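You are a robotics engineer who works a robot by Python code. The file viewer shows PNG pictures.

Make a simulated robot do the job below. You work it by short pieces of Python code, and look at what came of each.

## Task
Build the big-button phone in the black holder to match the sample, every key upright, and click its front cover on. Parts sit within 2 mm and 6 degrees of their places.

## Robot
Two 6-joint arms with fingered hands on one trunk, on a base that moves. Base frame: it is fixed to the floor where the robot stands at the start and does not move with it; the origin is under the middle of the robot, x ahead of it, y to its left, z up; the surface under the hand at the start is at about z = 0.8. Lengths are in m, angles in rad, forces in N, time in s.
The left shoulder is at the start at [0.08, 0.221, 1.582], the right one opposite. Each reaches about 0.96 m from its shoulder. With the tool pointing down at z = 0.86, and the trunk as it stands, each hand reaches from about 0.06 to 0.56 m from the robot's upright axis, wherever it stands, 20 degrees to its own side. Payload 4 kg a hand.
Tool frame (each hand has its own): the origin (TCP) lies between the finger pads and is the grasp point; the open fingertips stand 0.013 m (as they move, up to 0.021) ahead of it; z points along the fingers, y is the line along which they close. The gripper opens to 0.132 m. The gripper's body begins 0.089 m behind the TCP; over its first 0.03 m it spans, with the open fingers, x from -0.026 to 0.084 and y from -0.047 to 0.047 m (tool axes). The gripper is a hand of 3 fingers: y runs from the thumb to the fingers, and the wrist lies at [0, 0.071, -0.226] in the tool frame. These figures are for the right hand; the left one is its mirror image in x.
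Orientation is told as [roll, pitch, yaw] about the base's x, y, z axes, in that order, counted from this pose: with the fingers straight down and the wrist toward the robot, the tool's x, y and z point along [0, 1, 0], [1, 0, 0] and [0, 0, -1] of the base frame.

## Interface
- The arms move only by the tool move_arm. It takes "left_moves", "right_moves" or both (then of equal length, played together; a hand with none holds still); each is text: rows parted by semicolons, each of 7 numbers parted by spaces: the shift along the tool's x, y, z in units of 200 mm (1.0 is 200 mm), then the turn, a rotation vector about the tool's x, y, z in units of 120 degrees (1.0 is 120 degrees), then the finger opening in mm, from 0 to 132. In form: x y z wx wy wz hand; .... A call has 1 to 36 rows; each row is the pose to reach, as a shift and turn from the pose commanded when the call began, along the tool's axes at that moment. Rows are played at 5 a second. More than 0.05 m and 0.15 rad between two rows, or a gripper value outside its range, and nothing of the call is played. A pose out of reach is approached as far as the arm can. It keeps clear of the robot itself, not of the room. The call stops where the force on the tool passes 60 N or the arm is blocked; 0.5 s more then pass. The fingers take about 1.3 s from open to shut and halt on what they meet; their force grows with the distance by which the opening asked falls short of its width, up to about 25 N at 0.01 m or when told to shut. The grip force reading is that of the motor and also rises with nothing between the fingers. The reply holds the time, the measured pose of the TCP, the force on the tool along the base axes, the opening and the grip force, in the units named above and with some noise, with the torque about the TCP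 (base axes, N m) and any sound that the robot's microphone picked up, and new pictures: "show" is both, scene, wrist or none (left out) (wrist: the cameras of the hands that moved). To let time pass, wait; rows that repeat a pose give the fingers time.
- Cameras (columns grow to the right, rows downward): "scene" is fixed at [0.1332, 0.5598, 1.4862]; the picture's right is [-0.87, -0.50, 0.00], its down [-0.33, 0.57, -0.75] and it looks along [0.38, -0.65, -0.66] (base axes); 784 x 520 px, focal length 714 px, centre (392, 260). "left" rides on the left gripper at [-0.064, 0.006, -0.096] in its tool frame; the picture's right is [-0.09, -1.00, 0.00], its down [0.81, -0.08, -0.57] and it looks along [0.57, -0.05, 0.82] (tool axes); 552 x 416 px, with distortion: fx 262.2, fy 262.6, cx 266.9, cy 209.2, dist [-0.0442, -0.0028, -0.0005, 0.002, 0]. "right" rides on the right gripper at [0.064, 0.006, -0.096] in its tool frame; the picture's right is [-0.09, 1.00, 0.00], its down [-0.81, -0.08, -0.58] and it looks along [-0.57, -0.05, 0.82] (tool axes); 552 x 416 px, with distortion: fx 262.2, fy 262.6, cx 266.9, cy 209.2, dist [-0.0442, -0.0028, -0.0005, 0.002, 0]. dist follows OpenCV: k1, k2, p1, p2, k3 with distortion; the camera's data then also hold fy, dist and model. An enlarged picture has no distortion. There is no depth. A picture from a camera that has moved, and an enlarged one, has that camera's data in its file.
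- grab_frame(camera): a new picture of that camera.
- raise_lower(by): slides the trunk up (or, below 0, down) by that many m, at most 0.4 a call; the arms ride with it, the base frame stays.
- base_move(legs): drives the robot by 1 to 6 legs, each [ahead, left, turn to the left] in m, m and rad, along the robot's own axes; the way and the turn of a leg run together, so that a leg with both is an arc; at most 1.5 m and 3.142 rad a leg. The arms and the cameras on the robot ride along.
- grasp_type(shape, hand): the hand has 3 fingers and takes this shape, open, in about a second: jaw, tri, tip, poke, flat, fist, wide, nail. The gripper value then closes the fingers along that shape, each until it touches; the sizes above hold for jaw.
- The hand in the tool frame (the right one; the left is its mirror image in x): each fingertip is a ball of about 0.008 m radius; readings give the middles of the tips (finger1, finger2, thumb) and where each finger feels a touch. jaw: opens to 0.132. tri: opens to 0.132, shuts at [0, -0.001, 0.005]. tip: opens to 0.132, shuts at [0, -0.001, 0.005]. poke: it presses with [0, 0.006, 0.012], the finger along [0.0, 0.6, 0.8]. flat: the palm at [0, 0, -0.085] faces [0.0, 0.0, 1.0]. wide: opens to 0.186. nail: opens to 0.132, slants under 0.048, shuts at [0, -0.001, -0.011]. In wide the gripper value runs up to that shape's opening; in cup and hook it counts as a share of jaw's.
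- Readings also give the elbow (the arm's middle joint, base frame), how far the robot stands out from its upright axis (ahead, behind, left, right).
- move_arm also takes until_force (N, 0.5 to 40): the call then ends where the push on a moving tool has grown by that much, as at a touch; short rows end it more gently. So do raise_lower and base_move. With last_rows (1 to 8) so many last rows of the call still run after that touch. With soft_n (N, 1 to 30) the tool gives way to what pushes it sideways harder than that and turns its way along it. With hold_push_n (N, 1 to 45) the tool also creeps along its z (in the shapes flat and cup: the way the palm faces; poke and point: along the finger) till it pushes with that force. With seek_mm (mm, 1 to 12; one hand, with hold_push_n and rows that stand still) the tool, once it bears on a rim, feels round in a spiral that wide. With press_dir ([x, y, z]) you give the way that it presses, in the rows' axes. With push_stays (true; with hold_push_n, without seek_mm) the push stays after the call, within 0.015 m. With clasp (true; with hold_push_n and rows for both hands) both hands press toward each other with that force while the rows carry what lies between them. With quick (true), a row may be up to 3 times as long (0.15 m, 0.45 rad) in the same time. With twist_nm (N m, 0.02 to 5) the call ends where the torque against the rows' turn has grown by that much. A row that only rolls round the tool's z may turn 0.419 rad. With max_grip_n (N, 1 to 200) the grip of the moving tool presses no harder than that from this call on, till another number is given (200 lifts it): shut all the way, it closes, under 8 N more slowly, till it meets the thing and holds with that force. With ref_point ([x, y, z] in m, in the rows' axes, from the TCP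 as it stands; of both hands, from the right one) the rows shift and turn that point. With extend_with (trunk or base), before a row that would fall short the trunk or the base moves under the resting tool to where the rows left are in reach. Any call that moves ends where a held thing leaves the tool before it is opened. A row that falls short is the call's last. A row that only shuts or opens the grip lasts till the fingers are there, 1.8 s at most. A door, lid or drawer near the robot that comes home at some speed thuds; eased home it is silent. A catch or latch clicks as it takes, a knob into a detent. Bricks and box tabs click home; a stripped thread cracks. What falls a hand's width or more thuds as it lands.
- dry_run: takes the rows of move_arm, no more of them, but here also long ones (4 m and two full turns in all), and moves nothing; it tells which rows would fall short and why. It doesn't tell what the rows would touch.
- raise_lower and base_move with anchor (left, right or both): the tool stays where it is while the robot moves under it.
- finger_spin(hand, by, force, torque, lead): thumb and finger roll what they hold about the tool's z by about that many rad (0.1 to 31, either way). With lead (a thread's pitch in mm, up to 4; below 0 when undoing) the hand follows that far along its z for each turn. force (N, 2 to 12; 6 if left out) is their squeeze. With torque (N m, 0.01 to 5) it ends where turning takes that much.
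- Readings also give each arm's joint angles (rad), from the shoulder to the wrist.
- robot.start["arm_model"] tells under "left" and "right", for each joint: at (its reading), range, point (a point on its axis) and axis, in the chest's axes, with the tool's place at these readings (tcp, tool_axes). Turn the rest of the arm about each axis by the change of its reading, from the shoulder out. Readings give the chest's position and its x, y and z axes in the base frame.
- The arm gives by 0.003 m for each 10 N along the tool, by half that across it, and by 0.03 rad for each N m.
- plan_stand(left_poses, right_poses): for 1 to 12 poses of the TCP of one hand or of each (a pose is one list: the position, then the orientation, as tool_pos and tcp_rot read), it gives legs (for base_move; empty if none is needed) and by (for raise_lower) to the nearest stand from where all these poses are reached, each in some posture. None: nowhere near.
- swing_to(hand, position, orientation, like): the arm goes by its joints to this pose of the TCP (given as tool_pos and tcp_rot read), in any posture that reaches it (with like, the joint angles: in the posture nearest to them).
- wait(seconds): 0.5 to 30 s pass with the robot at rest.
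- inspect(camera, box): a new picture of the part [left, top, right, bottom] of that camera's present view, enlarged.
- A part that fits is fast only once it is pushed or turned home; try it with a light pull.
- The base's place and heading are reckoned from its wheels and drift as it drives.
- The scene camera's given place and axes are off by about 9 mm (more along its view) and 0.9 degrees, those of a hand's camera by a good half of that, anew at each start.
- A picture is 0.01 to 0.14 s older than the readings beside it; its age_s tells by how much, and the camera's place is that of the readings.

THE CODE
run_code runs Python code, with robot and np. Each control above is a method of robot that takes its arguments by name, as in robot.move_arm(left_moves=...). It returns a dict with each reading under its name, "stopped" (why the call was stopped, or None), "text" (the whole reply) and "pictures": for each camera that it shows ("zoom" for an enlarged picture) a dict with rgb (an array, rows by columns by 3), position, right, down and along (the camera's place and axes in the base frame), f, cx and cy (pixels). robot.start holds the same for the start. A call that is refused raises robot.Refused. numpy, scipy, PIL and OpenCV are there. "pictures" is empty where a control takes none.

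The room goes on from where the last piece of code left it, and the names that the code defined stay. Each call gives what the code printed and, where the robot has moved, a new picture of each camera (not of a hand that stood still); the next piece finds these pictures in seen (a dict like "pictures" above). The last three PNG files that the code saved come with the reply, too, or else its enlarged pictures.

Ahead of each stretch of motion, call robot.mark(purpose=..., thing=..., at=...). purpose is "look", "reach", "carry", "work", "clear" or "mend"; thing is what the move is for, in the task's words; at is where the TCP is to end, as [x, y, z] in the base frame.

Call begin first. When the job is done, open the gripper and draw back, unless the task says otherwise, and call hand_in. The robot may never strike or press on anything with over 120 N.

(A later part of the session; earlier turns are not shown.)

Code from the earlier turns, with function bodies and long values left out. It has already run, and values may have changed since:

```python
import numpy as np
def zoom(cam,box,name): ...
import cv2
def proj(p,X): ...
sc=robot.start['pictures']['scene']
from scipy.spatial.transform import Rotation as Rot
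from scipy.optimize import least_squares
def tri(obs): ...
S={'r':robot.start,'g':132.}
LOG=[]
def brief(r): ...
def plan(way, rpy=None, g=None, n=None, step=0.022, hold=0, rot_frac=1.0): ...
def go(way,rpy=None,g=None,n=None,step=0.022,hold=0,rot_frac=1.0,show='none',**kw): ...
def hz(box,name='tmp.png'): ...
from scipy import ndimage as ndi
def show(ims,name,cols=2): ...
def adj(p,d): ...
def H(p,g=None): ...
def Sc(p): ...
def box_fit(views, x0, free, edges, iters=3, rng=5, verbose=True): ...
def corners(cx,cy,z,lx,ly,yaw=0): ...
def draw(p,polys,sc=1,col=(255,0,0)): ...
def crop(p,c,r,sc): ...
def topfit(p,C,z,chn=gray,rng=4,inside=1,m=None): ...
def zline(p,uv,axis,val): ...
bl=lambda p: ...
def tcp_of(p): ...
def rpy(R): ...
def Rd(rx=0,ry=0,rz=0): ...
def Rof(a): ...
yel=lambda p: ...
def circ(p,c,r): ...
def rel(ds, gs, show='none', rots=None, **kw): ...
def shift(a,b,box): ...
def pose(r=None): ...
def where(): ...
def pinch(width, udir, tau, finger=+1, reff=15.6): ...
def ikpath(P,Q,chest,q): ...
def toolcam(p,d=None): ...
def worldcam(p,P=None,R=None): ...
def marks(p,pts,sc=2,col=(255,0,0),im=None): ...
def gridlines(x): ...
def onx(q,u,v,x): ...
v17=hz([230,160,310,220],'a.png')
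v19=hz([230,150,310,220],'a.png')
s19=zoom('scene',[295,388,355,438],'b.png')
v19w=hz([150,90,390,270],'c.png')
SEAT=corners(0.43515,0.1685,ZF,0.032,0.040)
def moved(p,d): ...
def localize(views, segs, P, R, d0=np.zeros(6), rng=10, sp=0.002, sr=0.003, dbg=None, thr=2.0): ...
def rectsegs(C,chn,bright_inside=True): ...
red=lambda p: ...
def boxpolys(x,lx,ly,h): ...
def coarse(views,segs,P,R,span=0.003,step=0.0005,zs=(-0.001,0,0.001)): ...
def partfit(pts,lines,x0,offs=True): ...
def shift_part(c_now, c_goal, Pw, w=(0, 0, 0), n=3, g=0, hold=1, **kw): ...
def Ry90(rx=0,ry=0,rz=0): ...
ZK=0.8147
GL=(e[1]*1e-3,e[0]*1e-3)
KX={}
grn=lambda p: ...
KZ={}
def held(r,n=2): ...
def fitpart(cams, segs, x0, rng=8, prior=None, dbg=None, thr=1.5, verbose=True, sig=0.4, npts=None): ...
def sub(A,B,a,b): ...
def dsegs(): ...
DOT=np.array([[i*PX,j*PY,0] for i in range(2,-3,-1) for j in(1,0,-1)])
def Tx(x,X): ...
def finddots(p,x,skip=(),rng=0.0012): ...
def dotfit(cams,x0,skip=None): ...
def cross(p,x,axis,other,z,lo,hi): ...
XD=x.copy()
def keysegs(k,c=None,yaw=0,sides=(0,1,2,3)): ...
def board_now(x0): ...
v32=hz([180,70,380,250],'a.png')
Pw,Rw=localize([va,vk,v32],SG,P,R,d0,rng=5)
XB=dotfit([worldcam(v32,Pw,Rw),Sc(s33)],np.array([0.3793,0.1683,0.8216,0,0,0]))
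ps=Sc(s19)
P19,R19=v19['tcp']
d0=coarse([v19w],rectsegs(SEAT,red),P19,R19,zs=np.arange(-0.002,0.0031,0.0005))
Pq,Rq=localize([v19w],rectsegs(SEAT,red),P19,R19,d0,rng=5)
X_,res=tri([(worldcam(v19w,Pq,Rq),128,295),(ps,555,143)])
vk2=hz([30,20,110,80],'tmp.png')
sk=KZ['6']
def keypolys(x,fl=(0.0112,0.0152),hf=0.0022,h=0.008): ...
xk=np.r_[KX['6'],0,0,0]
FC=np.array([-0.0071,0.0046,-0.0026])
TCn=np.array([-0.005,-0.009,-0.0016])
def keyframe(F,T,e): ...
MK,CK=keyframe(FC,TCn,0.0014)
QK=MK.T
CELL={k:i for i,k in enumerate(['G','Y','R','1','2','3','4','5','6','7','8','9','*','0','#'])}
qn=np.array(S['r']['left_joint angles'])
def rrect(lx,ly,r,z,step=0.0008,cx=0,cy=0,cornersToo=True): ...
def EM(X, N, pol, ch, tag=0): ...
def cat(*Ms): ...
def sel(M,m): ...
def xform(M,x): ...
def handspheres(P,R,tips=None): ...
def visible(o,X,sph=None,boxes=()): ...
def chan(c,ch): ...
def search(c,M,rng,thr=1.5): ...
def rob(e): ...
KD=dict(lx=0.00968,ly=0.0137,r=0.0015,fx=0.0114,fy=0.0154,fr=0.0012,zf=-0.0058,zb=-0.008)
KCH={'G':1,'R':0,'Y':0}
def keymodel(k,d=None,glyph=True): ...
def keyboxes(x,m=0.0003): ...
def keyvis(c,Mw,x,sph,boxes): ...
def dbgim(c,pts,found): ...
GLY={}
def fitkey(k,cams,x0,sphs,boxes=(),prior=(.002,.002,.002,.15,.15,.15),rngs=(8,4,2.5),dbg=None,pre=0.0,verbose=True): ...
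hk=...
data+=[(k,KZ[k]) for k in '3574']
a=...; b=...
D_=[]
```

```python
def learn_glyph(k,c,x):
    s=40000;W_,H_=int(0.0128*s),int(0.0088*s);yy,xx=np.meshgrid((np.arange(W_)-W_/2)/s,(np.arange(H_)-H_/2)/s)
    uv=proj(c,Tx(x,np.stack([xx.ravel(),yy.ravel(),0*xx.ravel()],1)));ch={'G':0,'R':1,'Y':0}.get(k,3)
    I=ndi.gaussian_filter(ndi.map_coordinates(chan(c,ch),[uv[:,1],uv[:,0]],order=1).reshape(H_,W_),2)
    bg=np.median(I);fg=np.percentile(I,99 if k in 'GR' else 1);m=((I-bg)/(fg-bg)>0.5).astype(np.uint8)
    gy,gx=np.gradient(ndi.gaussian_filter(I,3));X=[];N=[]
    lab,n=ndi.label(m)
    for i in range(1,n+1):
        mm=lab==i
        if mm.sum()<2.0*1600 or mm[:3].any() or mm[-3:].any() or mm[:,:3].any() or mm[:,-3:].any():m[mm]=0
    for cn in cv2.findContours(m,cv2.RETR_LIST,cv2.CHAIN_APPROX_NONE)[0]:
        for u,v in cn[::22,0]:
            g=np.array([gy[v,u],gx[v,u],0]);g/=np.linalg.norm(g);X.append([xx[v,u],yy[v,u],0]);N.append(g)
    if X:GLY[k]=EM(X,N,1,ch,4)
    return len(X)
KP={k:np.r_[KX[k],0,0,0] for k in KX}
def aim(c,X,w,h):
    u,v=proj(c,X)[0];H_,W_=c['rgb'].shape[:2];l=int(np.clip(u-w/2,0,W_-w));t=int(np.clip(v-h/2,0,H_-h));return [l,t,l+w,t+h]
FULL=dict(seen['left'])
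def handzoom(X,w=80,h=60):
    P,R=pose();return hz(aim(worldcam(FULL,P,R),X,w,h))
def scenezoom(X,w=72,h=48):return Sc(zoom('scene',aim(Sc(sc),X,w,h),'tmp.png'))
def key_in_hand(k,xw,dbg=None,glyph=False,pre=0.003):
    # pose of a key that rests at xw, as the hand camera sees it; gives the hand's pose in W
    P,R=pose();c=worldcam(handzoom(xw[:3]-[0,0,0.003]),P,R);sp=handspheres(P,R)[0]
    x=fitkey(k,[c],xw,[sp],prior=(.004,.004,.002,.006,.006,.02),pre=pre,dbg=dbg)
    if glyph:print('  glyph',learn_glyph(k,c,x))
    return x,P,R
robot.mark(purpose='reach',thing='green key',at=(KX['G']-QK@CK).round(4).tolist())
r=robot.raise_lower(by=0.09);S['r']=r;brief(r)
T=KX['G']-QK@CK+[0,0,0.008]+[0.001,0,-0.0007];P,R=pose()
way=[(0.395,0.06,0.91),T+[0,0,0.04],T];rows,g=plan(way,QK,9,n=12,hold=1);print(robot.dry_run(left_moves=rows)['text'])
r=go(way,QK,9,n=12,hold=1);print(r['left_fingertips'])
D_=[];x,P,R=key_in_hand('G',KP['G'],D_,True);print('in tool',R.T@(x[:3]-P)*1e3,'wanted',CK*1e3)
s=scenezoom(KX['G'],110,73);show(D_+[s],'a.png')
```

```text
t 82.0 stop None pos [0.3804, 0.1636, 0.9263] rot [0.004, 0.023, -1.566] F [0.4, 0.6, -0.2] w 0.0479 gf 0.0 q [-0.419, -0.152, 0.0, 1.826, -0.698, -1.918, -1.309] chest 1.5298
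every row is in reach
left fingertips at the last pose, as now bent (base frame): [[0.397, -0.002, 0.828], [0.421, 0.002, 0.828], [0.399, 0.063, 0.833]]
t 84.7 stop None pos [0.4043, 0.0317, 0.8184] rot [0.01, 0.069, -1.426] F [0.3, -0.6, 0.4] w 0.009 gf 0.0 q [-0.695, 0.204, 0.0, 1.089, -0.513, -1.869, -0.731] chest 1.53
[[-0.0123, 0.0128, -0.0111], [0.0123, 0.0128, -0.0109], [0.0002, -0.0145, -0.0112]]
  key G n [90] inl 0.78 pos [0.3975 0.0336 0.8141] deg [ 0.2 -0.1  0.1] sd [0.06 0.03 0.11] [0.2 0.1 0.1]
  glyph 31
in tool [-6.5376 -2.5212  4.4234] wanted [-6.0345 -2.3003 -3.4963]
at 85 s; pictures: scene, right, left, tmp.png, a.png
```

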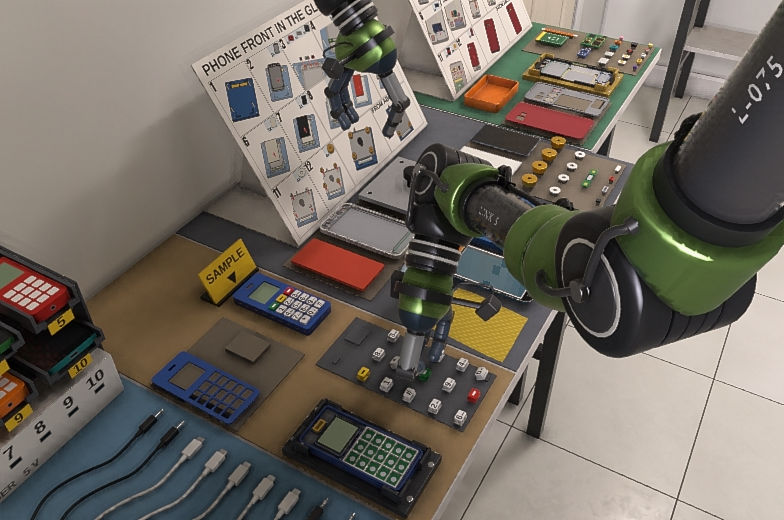

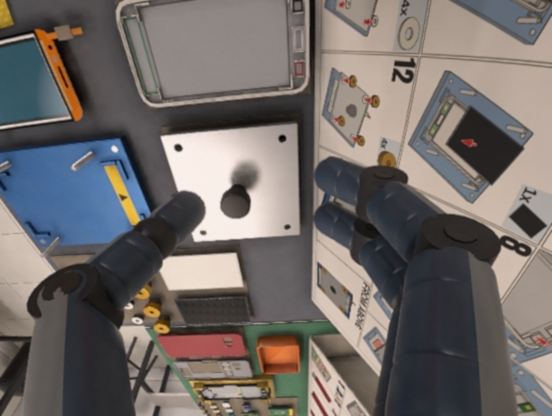

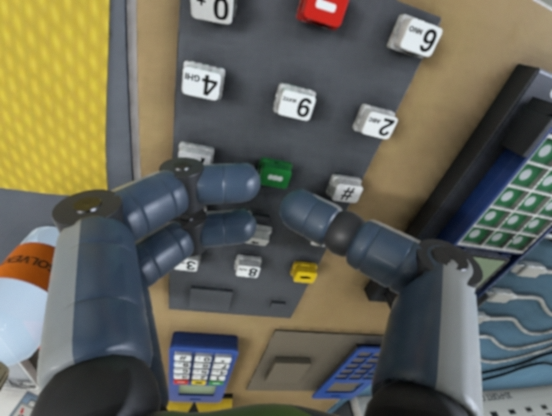

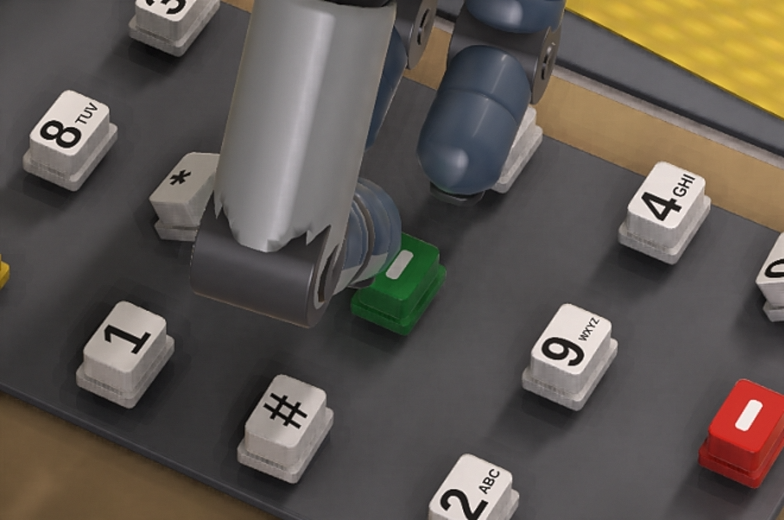

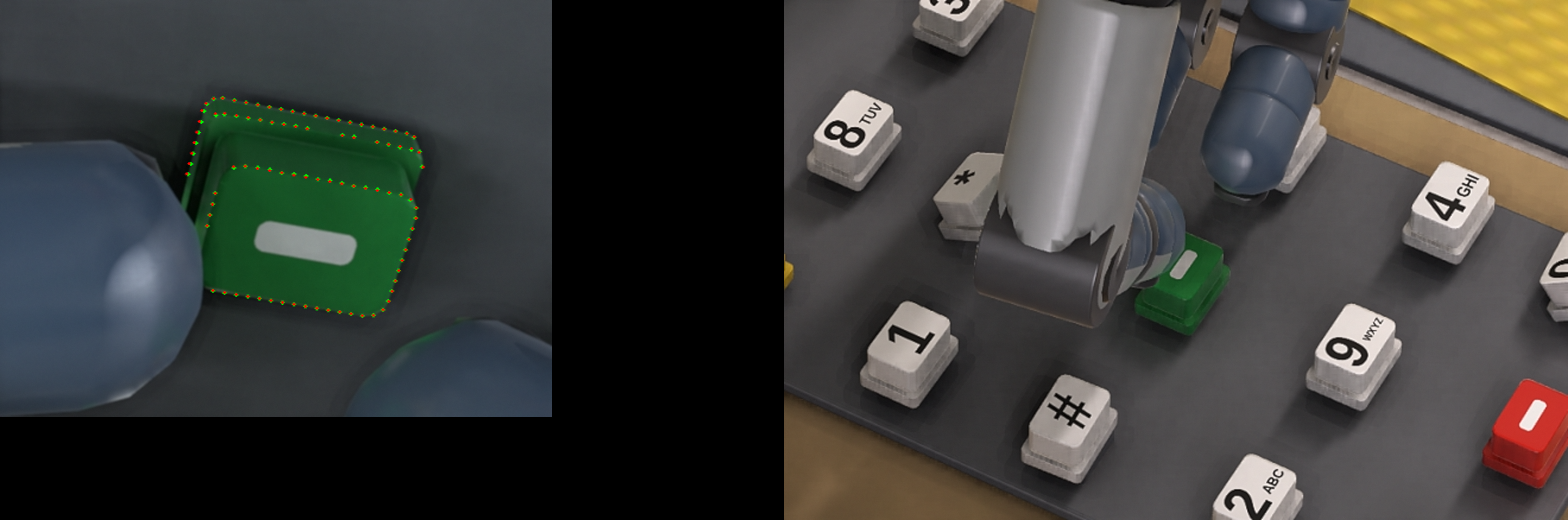

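```python
an=np.arange(16)*np.pi/8;Uc=np.stack([np.cos(an),np.sin(an),0*an],1)
Dd_=finddots(worldcam(v32,Pw,Rw),XB);RD=float(np.median(Dd_[:,3]));print('dot radius',RD)
def boardmodel():
    Ms=[]
    for i,D in enumerate(DOT):
        Ms.append(EM(D+RD*Uc,Uc,-1,0,100+i))
        X,N=rrect(0.01192,0.01595,0.0012,0.0025,0.0015,D[0],D[1],False);Ms.append(EM(X,N,1,0,200+i))
    return cat(*Ms)
BM=boardmodel();GM=EM(*rrect(GL[0],GL[1],0.001,0,0.0015,cornersToo=False),-1,3,300)
PLACED=[]
def world_model(c,sph,skip=(),extra_boxes=()):
    boxes={k:keyboxes(x) for k,x in KP.items() if k not in skip};allb=[b for v in boxes.values() for b in v]+list(extra_boxes);Ms=[]
    h,w=c['rgb'].shape[:2]
    def inview(X,m=60):
        if (X-c['position'])@c['along']<0.02:return False
        u,v=proj(c,X)[0];return -m<u<w+m and -m<v<h+m
    for k,x in KP.items():
        if k in skip or not inview(x[:3]):continue
        Mw=xform(keymodel(k),x);near=[b for kk,v in boxes.items() if kk!=k and np.linalg.norm(KP[kk][:3]-x[:3])<0.03 for b in v]+list(extra_boxes)
        m=keyvis(c,Mw,x,sph,near)
        if k in PLACED:m&=(Mw['tag']==1)|(Mw['tag']==4)
        Ms.append(sel(Mw,m))
    if inview(XB[:3],500):
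        Mw=xform(BM,XB);filled=[CELL[k] for k in PLACED];m=~np.isin(Mw['tag']%100,filled)
        D=c['position']-Mw['X'];D/=np.linalg.norm(D,axis=1)[:,None]
        # a dot's near side can hide behind the rib
        rel_=(Mw['X']+D*(0.0025/D[:,2:]))-Tx(XB,DOT[Mw['tag']%100]);m&=(Mw['tag']>=200)|((np.abs(rel_[:,0])<0.0056)&(np.abs(rel_[:,1])<0.0076))
        Mw=sel(Mw,m)
        if len(Mw['X']):Ms.append(sel(Mw,visible(c['position'],Mw['X'],sph,allb)))
    if inview(XD[:3],300) and not S.get('cover'):
        Mw=xform(GM,XD);Ms.append(sel(Mw,visible(c['position'],Mw['X'],sph,allb)))
    return cat(*Ms) if Ms else None
def locate(boxes,skip=(),extra_boxes=None,dbg=None,span=0.003,verbose=True):
    P,R=pose();views=[hz(b) for b in boxes];cams=[worldcam(v,P,R) for v in views];sph=handspheres(P,R)[0]
    for c in cams:c['pivot']=P
    def models(d):
        Pn=P+d[:3];Rn=Rot.from_rotvec(d[3:]).as_matrix()@R;sp=handspheres(Pn,Rn)[0]
        return [world_model(moved(c,d),sp,skip,extra_boxes(Pn,Rn) if extra_boxes else ()) for c in cams]
    d=np.r_[S.get('doff',np.array([-0.001,-0.0003,0.0007])),0,0,0];Ms=models(d)
    for ax,zs in[(np.arange(-span,span+1e-9,0.0005),np.arange(-0.002,0.0021,0.001)),(np.arange(-0.0006,0.00061,0.0002),np.arange(-0.0009,0.00091,0.0003))]:
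        Dd=np.array([[a,b,z] for a in ax for b in ax for z in zs]);tot=np.zeros(len(Dd))
        for c,M in zip(cams,Ms):
            if M is None or len(M['X'])==0:continue
            q=moved(c,d);M=sel(M,slice(None,None,max(1,len(M['X'])//150)));uv=proj(q,M['X']);n=proj(q,M['X']+1e-4*M['N'])-uv;n/=np.linalg.norm(n,axis=1)[:,None]
            U=proj(q,(M['X'][None]-Dd[:,None]).reshape(-1,3)).reshape(len(Dd),-1,2);G_=np.zeros(U.shape[:2]);sg=c['f']/0.12*(ax[1]-ax[0])*0.6
            for ch in np.unique(M['ch']):
                m=M['ch']==ch;gy,gx=np.gradient(ndi.gaussian_filter(chan(c,ch),max(1.2,sg)))
                G_[:,m]=sum(ndi.map_coordinates(g,[U[:,m,1],U[:,m,0]],order=1)*n[m,j] for j,g in enumerate((gx,gy)))
            tot+=np.clip(np.where(M['pol']==0,np.abs(G_),G_*M['pol']),-8,8).sum(1)
        d[:3]+=Dd[tot.argmax()]
    for rg in(5,3,2.5):
        Ms=models(d);O=[]
        for c,M in zip(cams,Ms):
            if M is None or len(M['X'])==0:continue
            for ch in np.unique(M['ch']):chan(c,ch)
            U,n,ok,g=search(moved(c,d),M,rg)
            if ok.any():O.append((c,M['X'][ok],U[ok],n[ok]))
        f=lambda y:np.concatenate([rob(((proj(moved(c,y),X)-U)*n).sum(1)/0.6) for c,X,U,n in O]+[y[:3]/0.002,y[3:]/0.004])
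        s=least_squares(f,d,x_scale=1e-3);d=s.x
    q=(np.abs(s.fun[:-6])<1.1).mean();sd=np.sqrt(np.diag(np.linalg.inv(s.jac.T@s.jac)))
    if verbose:print('  loc n',[len(o[1]) for o in O],'inl %.2f'%q,'d',(d[:3]*1e3).round(2),(d[3:]*1e3).round(1),'sd',(sd[:3]*1e3).round(2))
    if dbg is not None:dbg+=[dbgim(c,proj(moved(c,d),X),U) for c,X,U,n in O]
    S['ql']=q
    return P+d[:3],Rot.from_rotvec(d[3:]).as_matrix()@R
import time;t0=time.time()
MATBOX=[[170,40,330,160],[290,80,450,200],[170,215,330,335],[230,140,322,209],[430,140,552,300]]
D_=[];Pw,Rw=locate(MATBOX,dbg=D_);print(time.time()-t0,'key in tool',Rw.T@(KX['G']-Pw)*1e3);show(D_[:6],'a.png',3)
```

```text
dot radius 0.0031266604252649126
  loc n [225, 212, 250, 123, 624] inl 0.89 d [-1.01 -1.97  1.19] [2.3 0.1 0.3] sd [0.01 0.01 0.02]
6.051157712936401 key in tool [-6.2699 -2.6215  5.0246]
at 85 s; pictures: tmp.png, a.png
```

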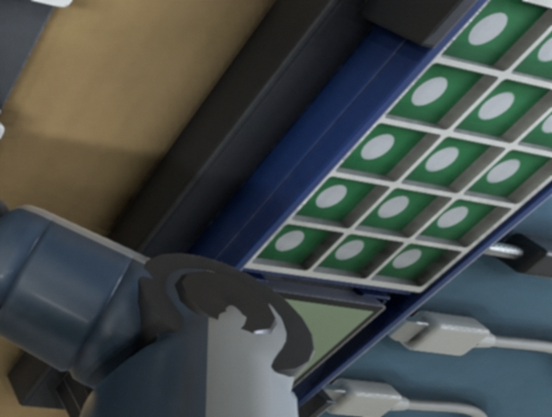

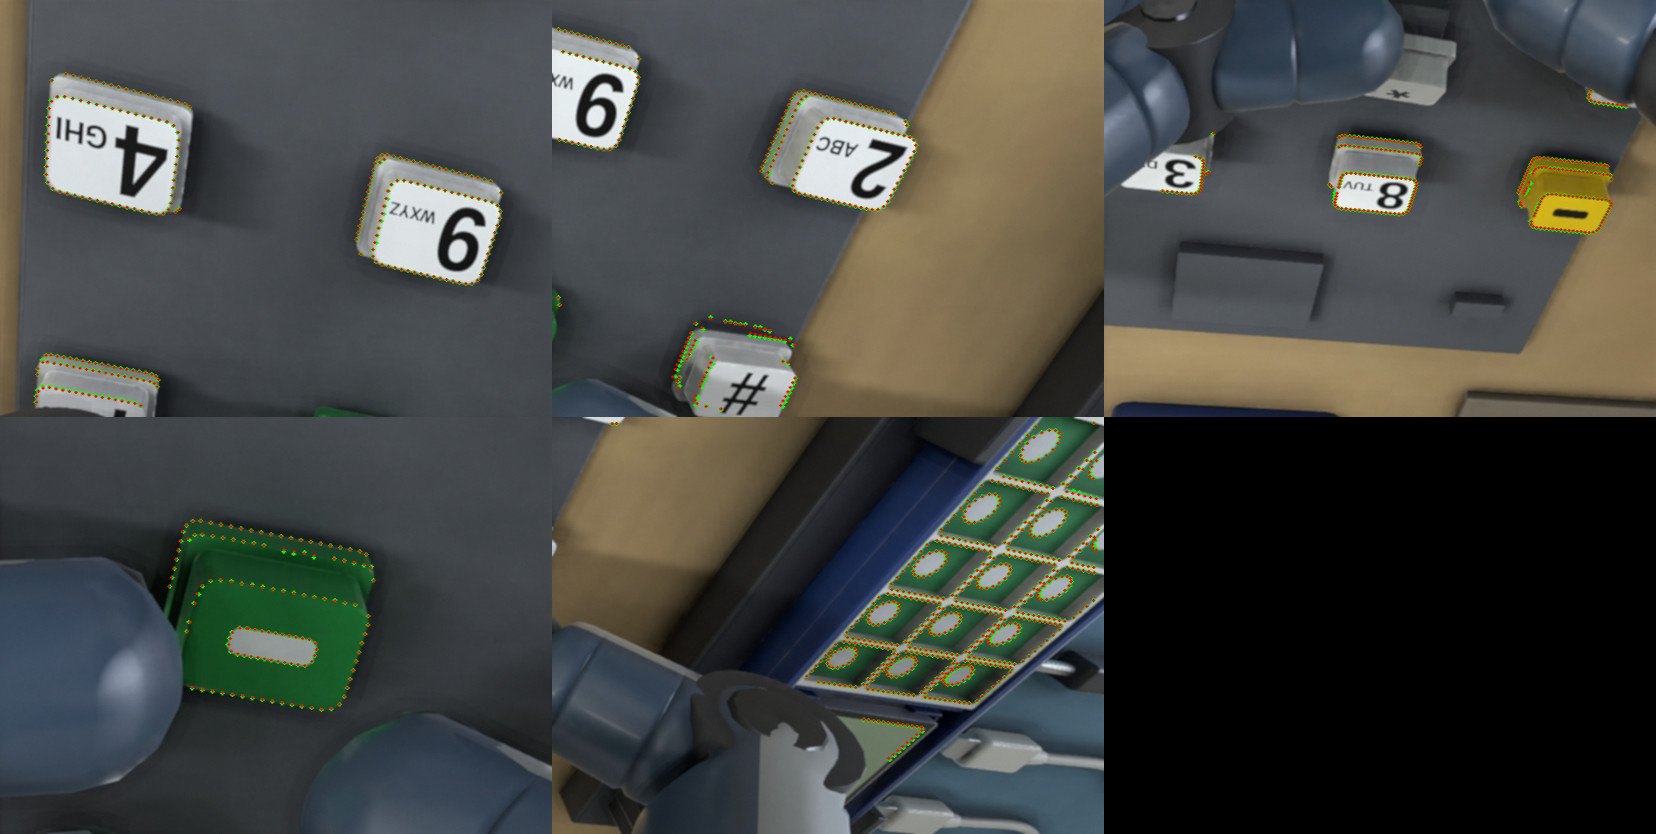

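```python
D_=[];KP['#']=fitkey('#',[KZ['#']],np.r_[0.3982,0.0697,ZK,0,0,0],[None],prior=(.002,.002,.0004,.15,.2,.15),pre=0.002,dbg=D_)
D=KX['G']-Rw@CK-Pw;print(D)
r=rel([D*[1,1,.35],D*[1,1,.8],D,D],[9]*4)
Pw,Rw=locate(MATBOX);print('key in tool',Rw.T@(KX['G']-Pw)*1e3,CK*1e3)
a=hz([225,150,325,225],'a.png');s=scenezoom(KX['G'],80,53);show(D_+[s],'b.png')
```

```text
key # n [121] inl 0.93 pos [0.3983 0.0697 0.8145] deg [ 0.2 -0.1  3. ] sd [0.14 0.26 0.37] [0.2 0.2 0.2]
[-0.0003  0.0009 -0.0085]
t 85.6 stop None pos [0.4037, 0.032, 0.8102] rot [0.01, 0.069, -1.424] F [-0.6, -0.1, -0.3] w 0.009 gf 0.0 q [-0.689, 0.213, 0.0, 1.051, -0.511, -1.841, -0.719] chest 1.53
  tips [[-0.0123, 0.0128, -0.0111], [0.0123, 0.0128, -0.0109], [-0.0004, -0.0139, -0.0117]] touch None []
  loc n [206, 226, 277, 110, 568] inl 0.92 d [-0.02 -0.33  0.87] [ 2.2 -1.1 -1.2] sd [0.01 0.01 0.02]
key in tool [-6.8385 -1.3681 -3.6162] [-6.0345 -2.3003 -3.4963]
at 86 s; pictures: scene, left, a.png, tmp.png, b.png
```

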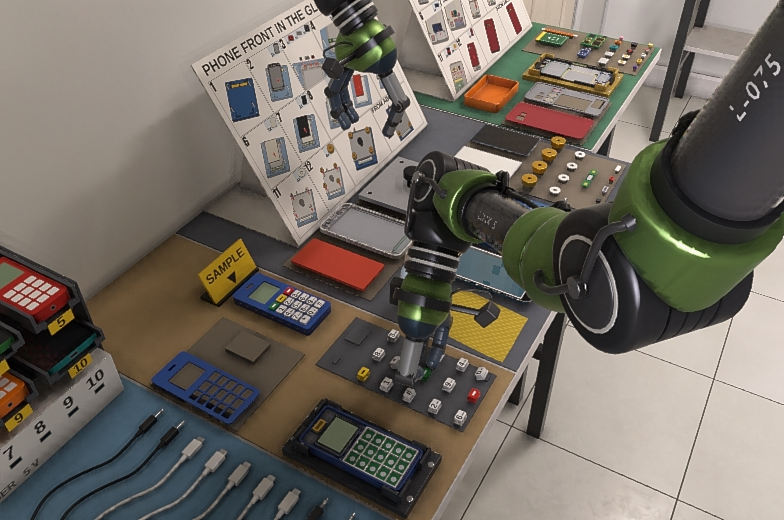

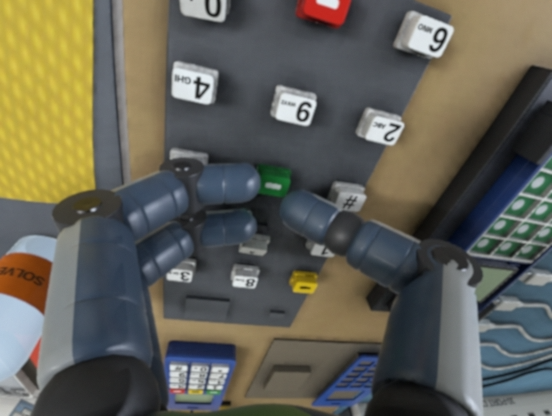

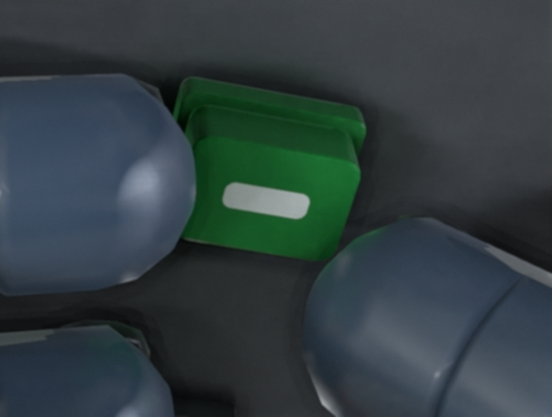

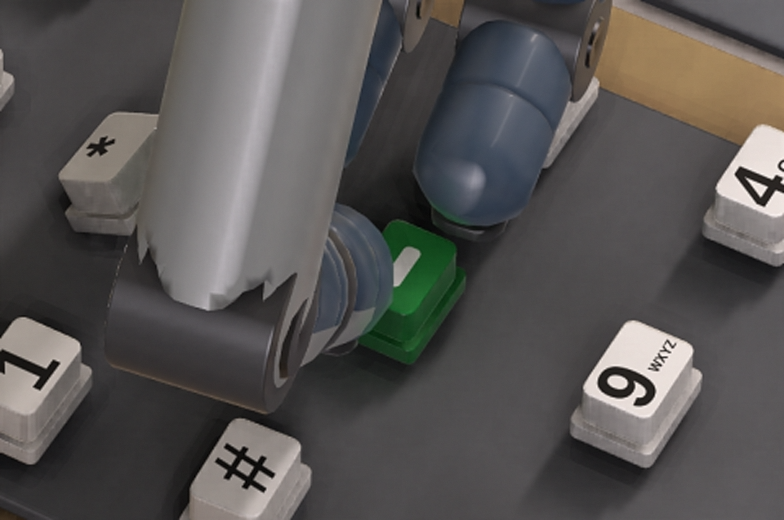

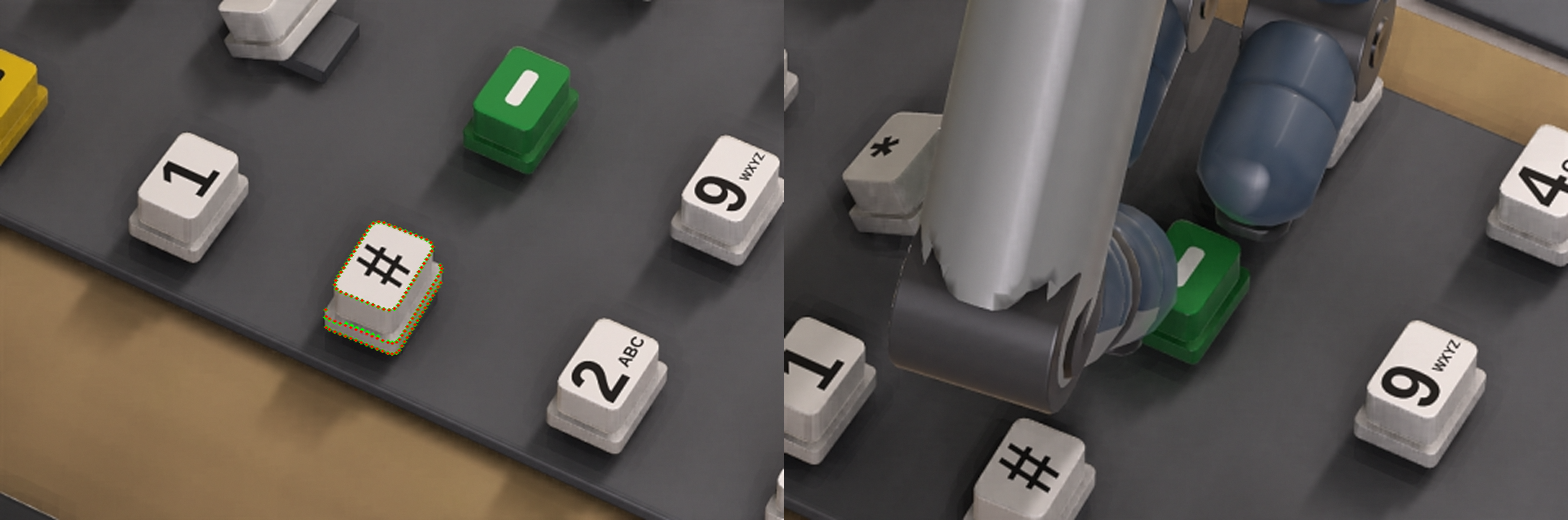

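```python
r=rel([(0,0,0)],[0],max_grip_n=3)
def key_held(k,x0tool,Pw,Rw,dbg=None,boxes=(),pre=0.0015,prior=(.001,.001,.001,.15,.15,.15)):
    x0=np.r_[Pw+Rw@x0tool[:3],Rot.from_matrix(Rw@Rot.from_rotvec(x0tool[3:]).as_matrix()).as_rotvec()]
    c=worldcam(hz([228,150,320,219]),Pw,Rw);s=scenezoom(x0[:3]-[0,0,.004],60,40);sp=handspheres(Pw,Rw)
    x=fitkey(k,[c,s],x0,sp,boxes,prior=prior,pre=pre,dbg=dbg)
    xt=np.r_[Rw.T@(x[:3]-Pw),Rot.from_matrix(Rw.T@Rot.from_rotvec(x[3:]).as_matrix()).as_rotvec()];print('  in tool',(xt[:3]*1e3).round(2))
    return x,xt
XT0=np.r_[CK,Rot.from_matrix(MK).as_rotvec()]
Pw,Rw=locate(MATBOX,skip=['G']);D_=[];x,xt=key_held('G',XT0+[-0.0007,0,0,0,0,0],Pw,Rw,D_)
robot.mark(purpose='carry',thing='green key',at=[0.411,0.184,0.829])
if held(r):
    r=rel([(0,0,0.003),(0,0,0.008),(0,0,0.012)],[0]*3)
    Pw,Rw=locate(MATBOX,skip=['G']);x,xt=key_held('G',xt,Pw,Rw,D_)
show(D_,'a.png')
```

```text
t 86.6 stop None pos [0.404, 0.0321, 0.8106] rot [0.01, 0.069, -1.426] F [0.4, 0.0, -0.2] w 0.0 gf 3.2 q [-0.689, 0.213, 0.0, 1.052, -0.513, -1.841, -0.721] chest 1.53
  tips [[-0.0122, 0.007, -0.0112], [0.0112, 0.0057, -0.0114], [0.0006, -0.0072, -0.0136]] touch None []
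  loc n [213, 229, 230, 581] inl 0.92 d [ 0.02 -0.32  0.93] [ 1.9 -0.5  0.4] sd [0.01 0.01 0.02]
  key G n [12, 43] inl 0.55 pos [0.3979 0.0316 0.815 ] deg [ 4.  -1.   0.2] sd [0.04 0.03 0.05] [0.6 0.3 0.3]
  in tool [-6.05 -0.91 -3.48]
at 87 s; pictures: scene, left, tmp.png, a.png
```

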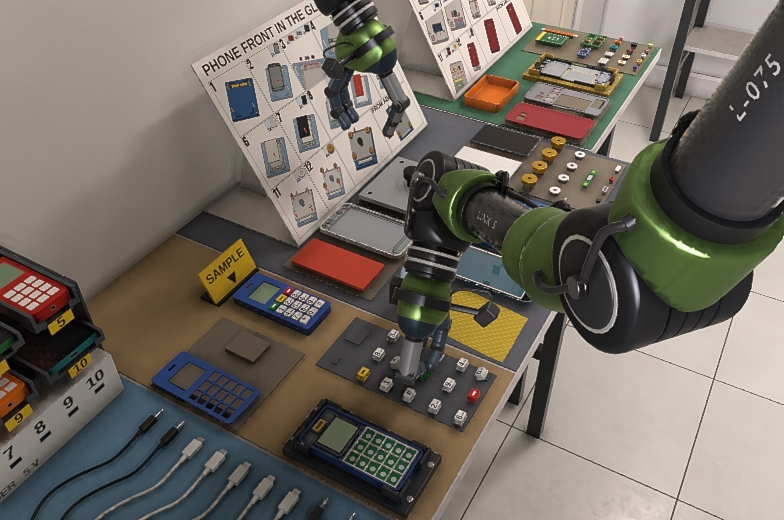

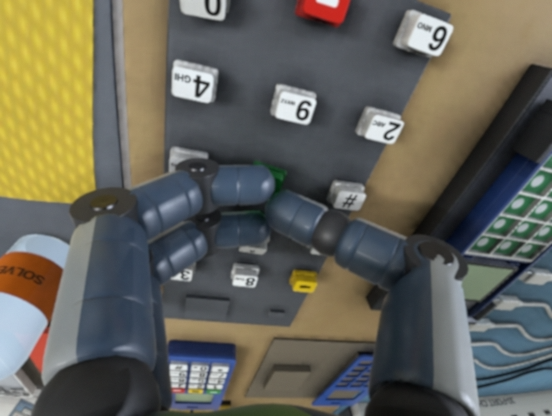

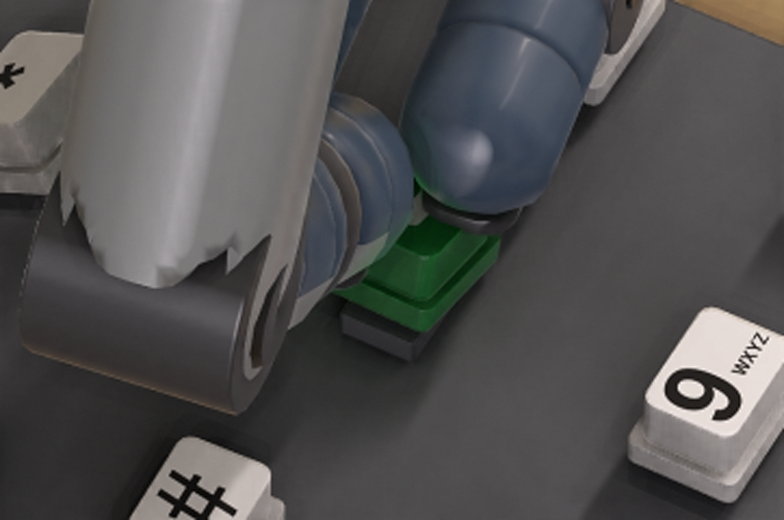

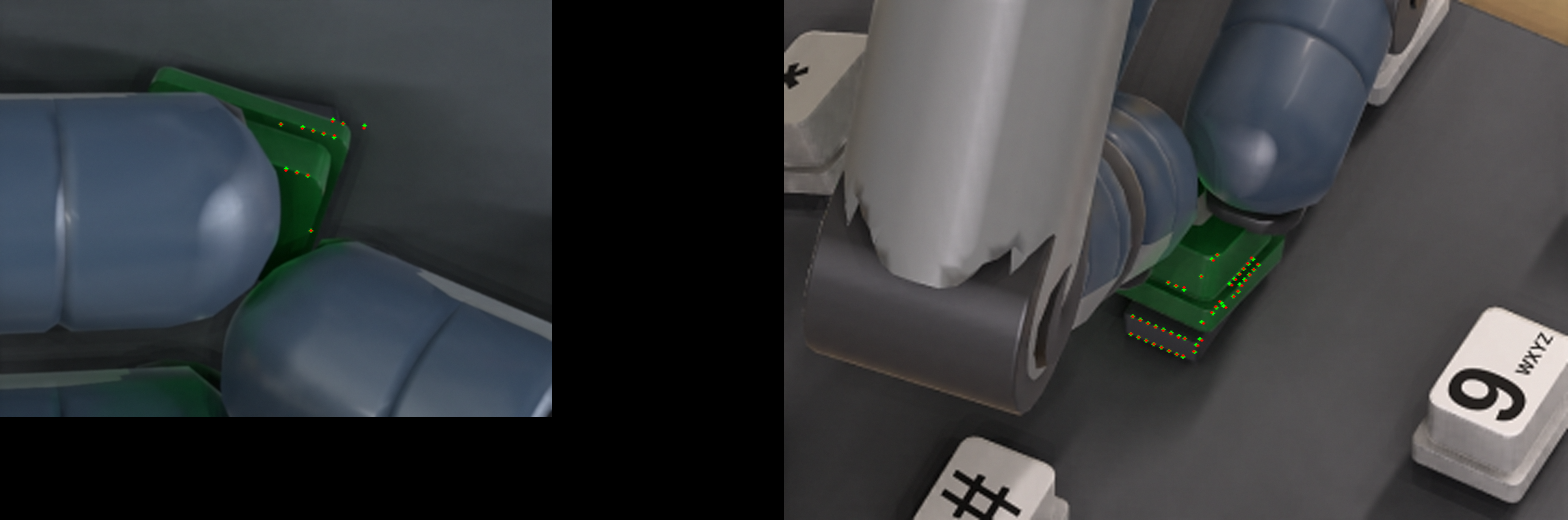

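```python
FC=np.array([-0.0071,0.0048,-0.0040]);TCn=np.array([-0.005,-0.0088,-0.0017])
MK,CK=keyframe(FC,TCn,0.0017);QK=MK.T;XT0=np.r_[CK,Rot.from_matrix(MK).as_rotvec()];print(CK,np.degrees(Rot.from_matrix(QK@Rof([0,0,-np.pi/2]).T).as_rotvec()))
qn=np.array(S['r']['left_joint angles'])
for dz in[-0.02,-0.035,-0.05,-0.07]:
    print(dz,[ikpath(np.array(P),QK,np.array([0.005,0,1.582+dz]),qn)[0][[3,5]].round(2).tolist() for P in[(0.47,-0.008,0.811),(0.436,-0.008,0.811),(0.369,-0.008,0.811),(0.369,-0.008,0.83),(0.34,-0.008,0.815),(0.335,0.03,0.83),(0.359,0.15,0.845)]])
T=KX['4']-QK@CK+[0,0,0.008]+[0.0007,0.0005,-0.001];P,R=pose()
way=[P+[0,0,0.018],T+[0,0,0.012],T];rows,g=plan(way,QK,9,n=7,hold=1);print(robot.dry_run(left_moves=rows)['text'])
```

```text
[-0.006  -0.0023 -0.0045] [ 9.4699 -0.7268  8.7577]
-0.02 [[0.21, -1.5], [0.21, -1.54], [0.66, -1.78], [0.81, -1.87], [0.82, -1.86], [1.06, -1.94], [1.34, -1.85]]
-0.035 [[0.21, -1.54], [0.21, -1.59], [0.78, -1.85], [0.91, -1.93], [0.92, -1.92], [1.14, -1.98], [1.4, -1.89]]
-0.05 [[0.21, -1.58], [0.52, -1.74], [0.89, -1.91], [1.0, -1.98], [1.0, -1.98], [1.21, -2.03], [1.46, -1.93]]
-0.07 [[0.42, -1.72], [0.71, -1.85], [1.0, -1.99], [1.1, -2.05], [1.11, -2.04], [1.3, -2.09], [1.53, -1.97]]
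every row is in reach
left fingertips at the last pose, as now bent (base frame): [[0.36, -0.017, 0.827], [0.383, -0.012, 0.828], [0.369, -0.001, 0.831]]
at 87 s; pictures: scene
```

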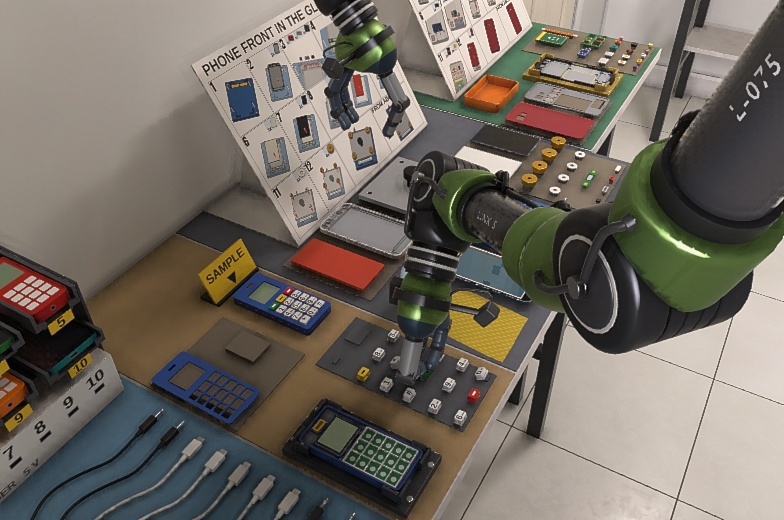

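```python
robot.mark(purpose='reach',thing='key 4',at=(KX['4']-QK@CK).round(4).tolist())
r=go(way,QK,9,n=7,hold=1)
D_=[];sG=scenezoom(KX['G'],60,40)
Pw,Rw=locate(MATBOX,skip=['G']);sp=handspheres(Pw,Rw)
cG=worldcam(handzoom(KX['G']),Pw,Rw)
KP['G']=fitkey('G',[cG,sG],np.r_[0.3962,0.0288,ZK,0,0,np.radians(-8)],sp,pre=0.002,dbg=D_)
c=worldcam(handzoom(KX['4']-[0,0,.003]),Pw,Rw);print(learn_glyph('4',c,KP['4']))
print('key in tool',Rw.T@(KX['4']-Pw)*1e3,CK*1e3);show(D_+[c],'a.png')
```

```text
t 88.5 stop None pos [0.3703, -0.0065, 0.8161] rot [0.026, 0.163, -1.405] F [-1.3, -0.2, -0.2] w 0.0078 gf 0.0 q [-0.84, 0.271, 0.0, 0.958, -0.476, -1.955, -0.569] chest 1.53
  loc n [382, 450, 80, 745] inl 0.89 d [-1.65  0.14  1.23] [ 3.4 -2.2 -2.6] sd [0.01 0.01 0.02]
  key G n [21, 148] inl 0.81 pos [0.3967 0.0293 0.8147] deg [-0.3  0.1 -2.7] sd [0.01 0.02 0.03] [0.2 0.2 0.1]
74
key in tool [-5.3917 -1.0208  2.6811] [-6.0072 -2.277  -4.5267]
at 88 s; pictures: scene, left, tmp.png, a.png
```

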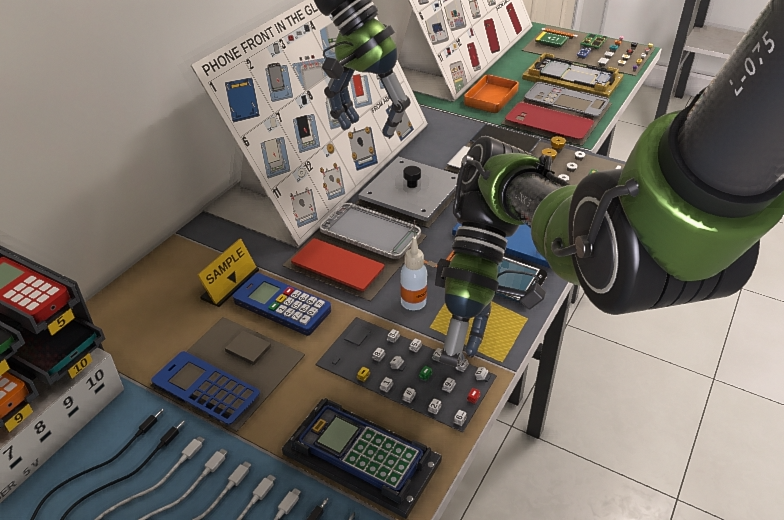

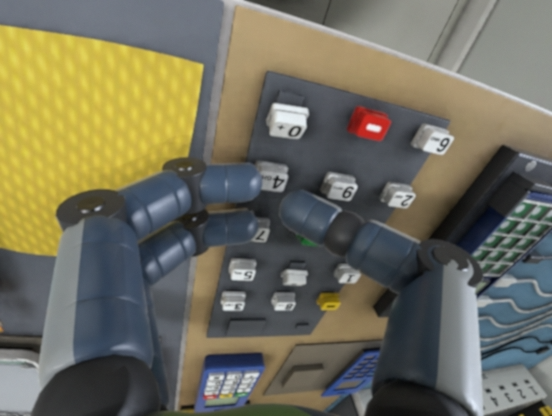

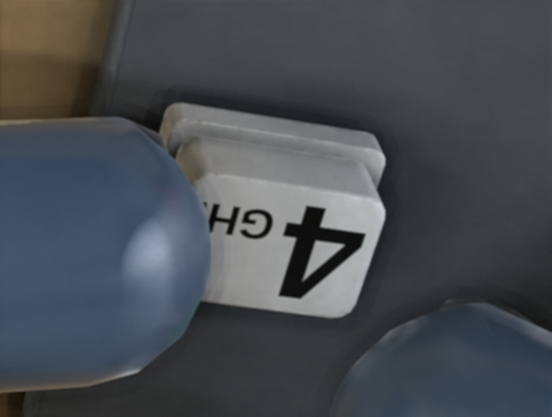

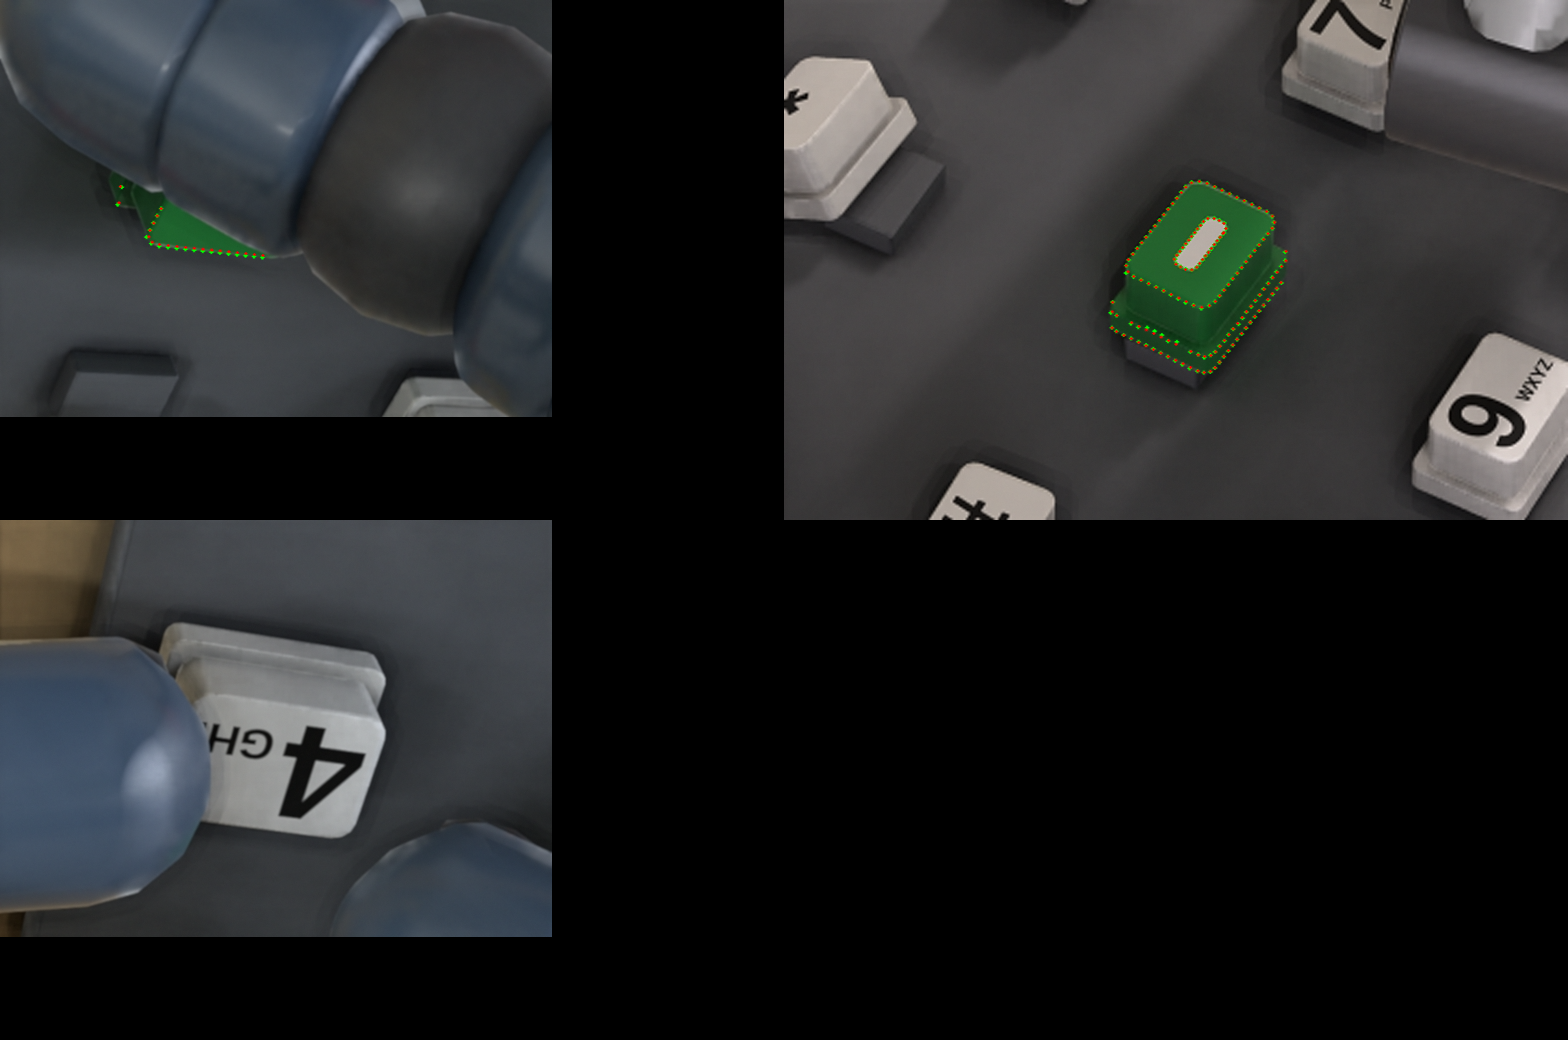

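```python
MOV=[]
def step(D,Pw,Rw,g,boxes,w=(0,0,0),n=3,hold=1,skip=(),extra_boxes=None,lead=True,**kw):
    D=np.array(D);w=np.array(w,float);ds=[];ws=[];q0=np.array(S['r']['left_joint angles'])
    for i in range(1,n+1):
        s=0.5-0.5*np.cos(np.pi*i/n);sl=min(1,s*1.6) if lead else s
        ds.append(D*[sl,sl,s]);ws.append(w*sl)
    ds+=[D]*hold;ws+=[w]*hold
    r=rel(ds,[g]*len(ds),rots=ws,**kw);P2,R2=locate(boxes,skip=skip,extra_boxes=extra_boxes)
    dw=Rot.from_matrix(R2@Rw.T).as_rotvec();MOV.append(dict(D=D,w=w,P0=Pw,R0=Rw,P1=P2,R1=R2,q0=q0,q1=np.array(r['left_joint angles']),i=len(LOG)))
    print('  asked',(D*1e3).round(2),(w*1e3).round(1),'got',((P2-Pw)*1e3).round(2),(dw*1e3).round(1));return P2,R2
Pw,Rw=step(KX['4']-Rw@CK-Pw,Pw,Rw,9,MATBOX)
print('key in tool',Rw.T@(KX['4']-Pw)*1e3,CK*1e3)
a=hz([225,150,325,225],'a.png');s=scenezoom(KX['4'],60,40)
```

```text
t 89.6 stop None pos [0.371, -0.0067, 0.8091] rot [0.026, 0.163, -1.405] F [0.6, -0.5, -0.8] w 0.0078 gf 0.1 q [-0.838, 0.288, 0.0, 0.911, -0.471, -1.925, -0.555] chest 1.53
  tips [[-0.0118, 0.0119, -0.0112], [0.0119, 0.013, -0.0105], [0.0006, -0.0129, -0.0117]] touch None []
  loc n [320, 504, 149, 754] inl 0.88 d [-1.13  0.1   0.86] [ 2.1 -2.5 -2.5] sd [0.01 0.01 0.02]
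  asked [ 0.82  0.08 -7.3 ] [0. 0. 0.] got [ 1.22 -0.24 -7.37] [-1.3 -0.3  0.2]
key in tool [-6.3451 -2.6666 -4.5495] [-6.0072 -2.277  -4.5267]
at 90 s; pictures: scene, left, a.png, tmp.png
```

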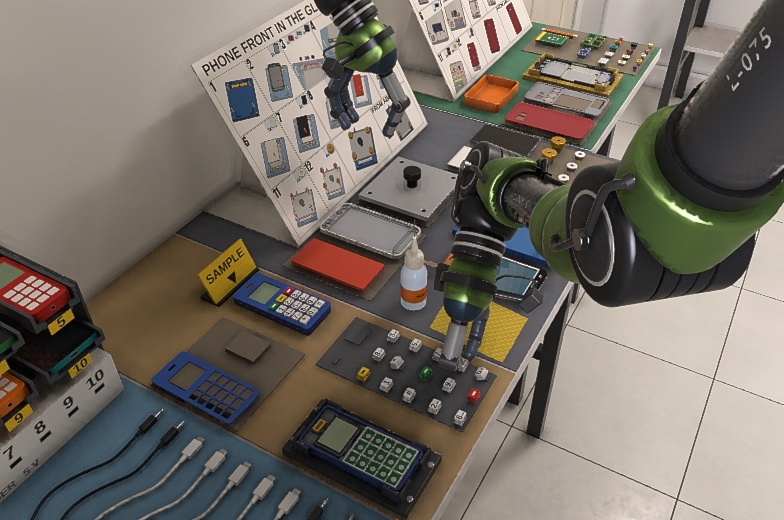

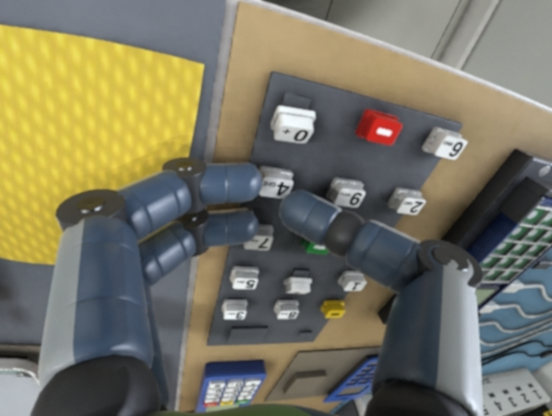

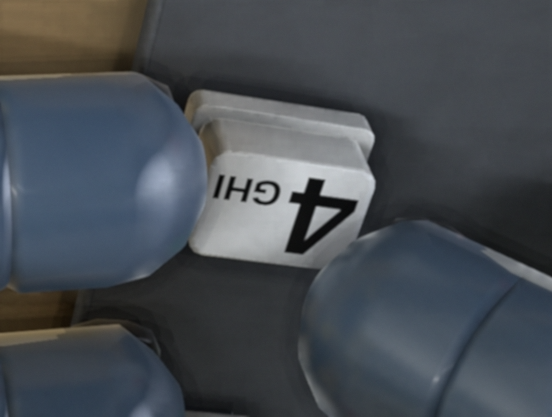

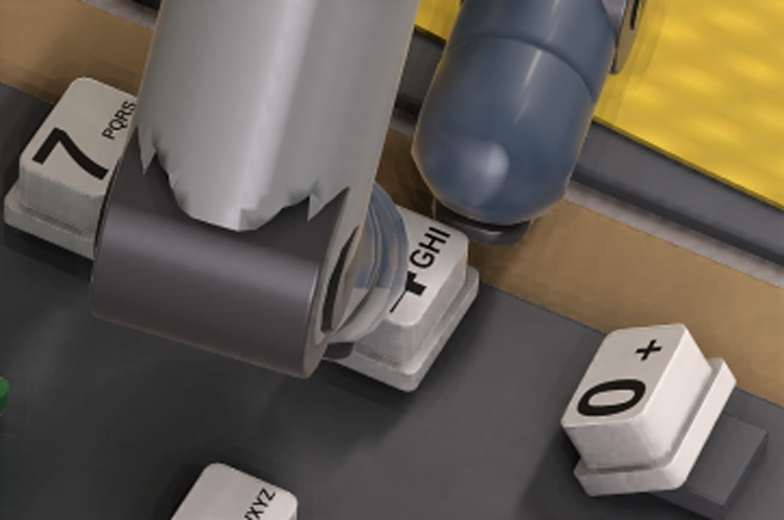

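```python
import inspect as _ins, time
robot.mark(purpose='reach',thing='key 4',at=[float(v) for v in pose()[0]])
r=rel([(0,0,0)],[0],max_grip_n=3)
print(held(r), r['left_grip_width'])
dbg=[]
Pw,Rw=locate(MATBOX,skip=['4'],extra_boxes=lambda P,R:keyboxes(KP['4']))
x,xt=key_held('4',XT0,Pw,Rw,dbg=dbg)
show(dbg,'a.png',2)
```

```text
t 90.5 stop None pos [0.371, -0.0068, 0.8094] rot [0.026, 0.163, -1.405] F [-0.7, 1.3, 0.9] w 0.0019 gf 2.8 q [-0.838, 0.288, 0.0, 0.913, -0.471, -1.927, -0.555] chest 1.53
  tips [[-0.0119, 0.0104, -0.0097], [0.0123, 0.0071, -0.0111], [-0.0001, -0.0106, -0.0104]] touch [[-0.0075, 0.0055, -0.0014], None, [-0.0041, -0.0074, -0.0016]] []
True 0.0019
  loc n [316, 458, 767] inl 0.88 d [-1.18  0.02  0.82] [ 2.2 -2.2 -2.8] sd [0.01 0.01 0.02]
  key 4 n [117, 97] inl 0.87 pos [ 0.3633 -0.0061  0.8147] deg [-0.1 -0.2  1.4] sd [0.01 0.01 0.02] [0.2 0.1 0.1]
  in tool [-6.25 -2.45 -4.29]
at 91 s; pictures: scene, left, tmp.png, a.png
```

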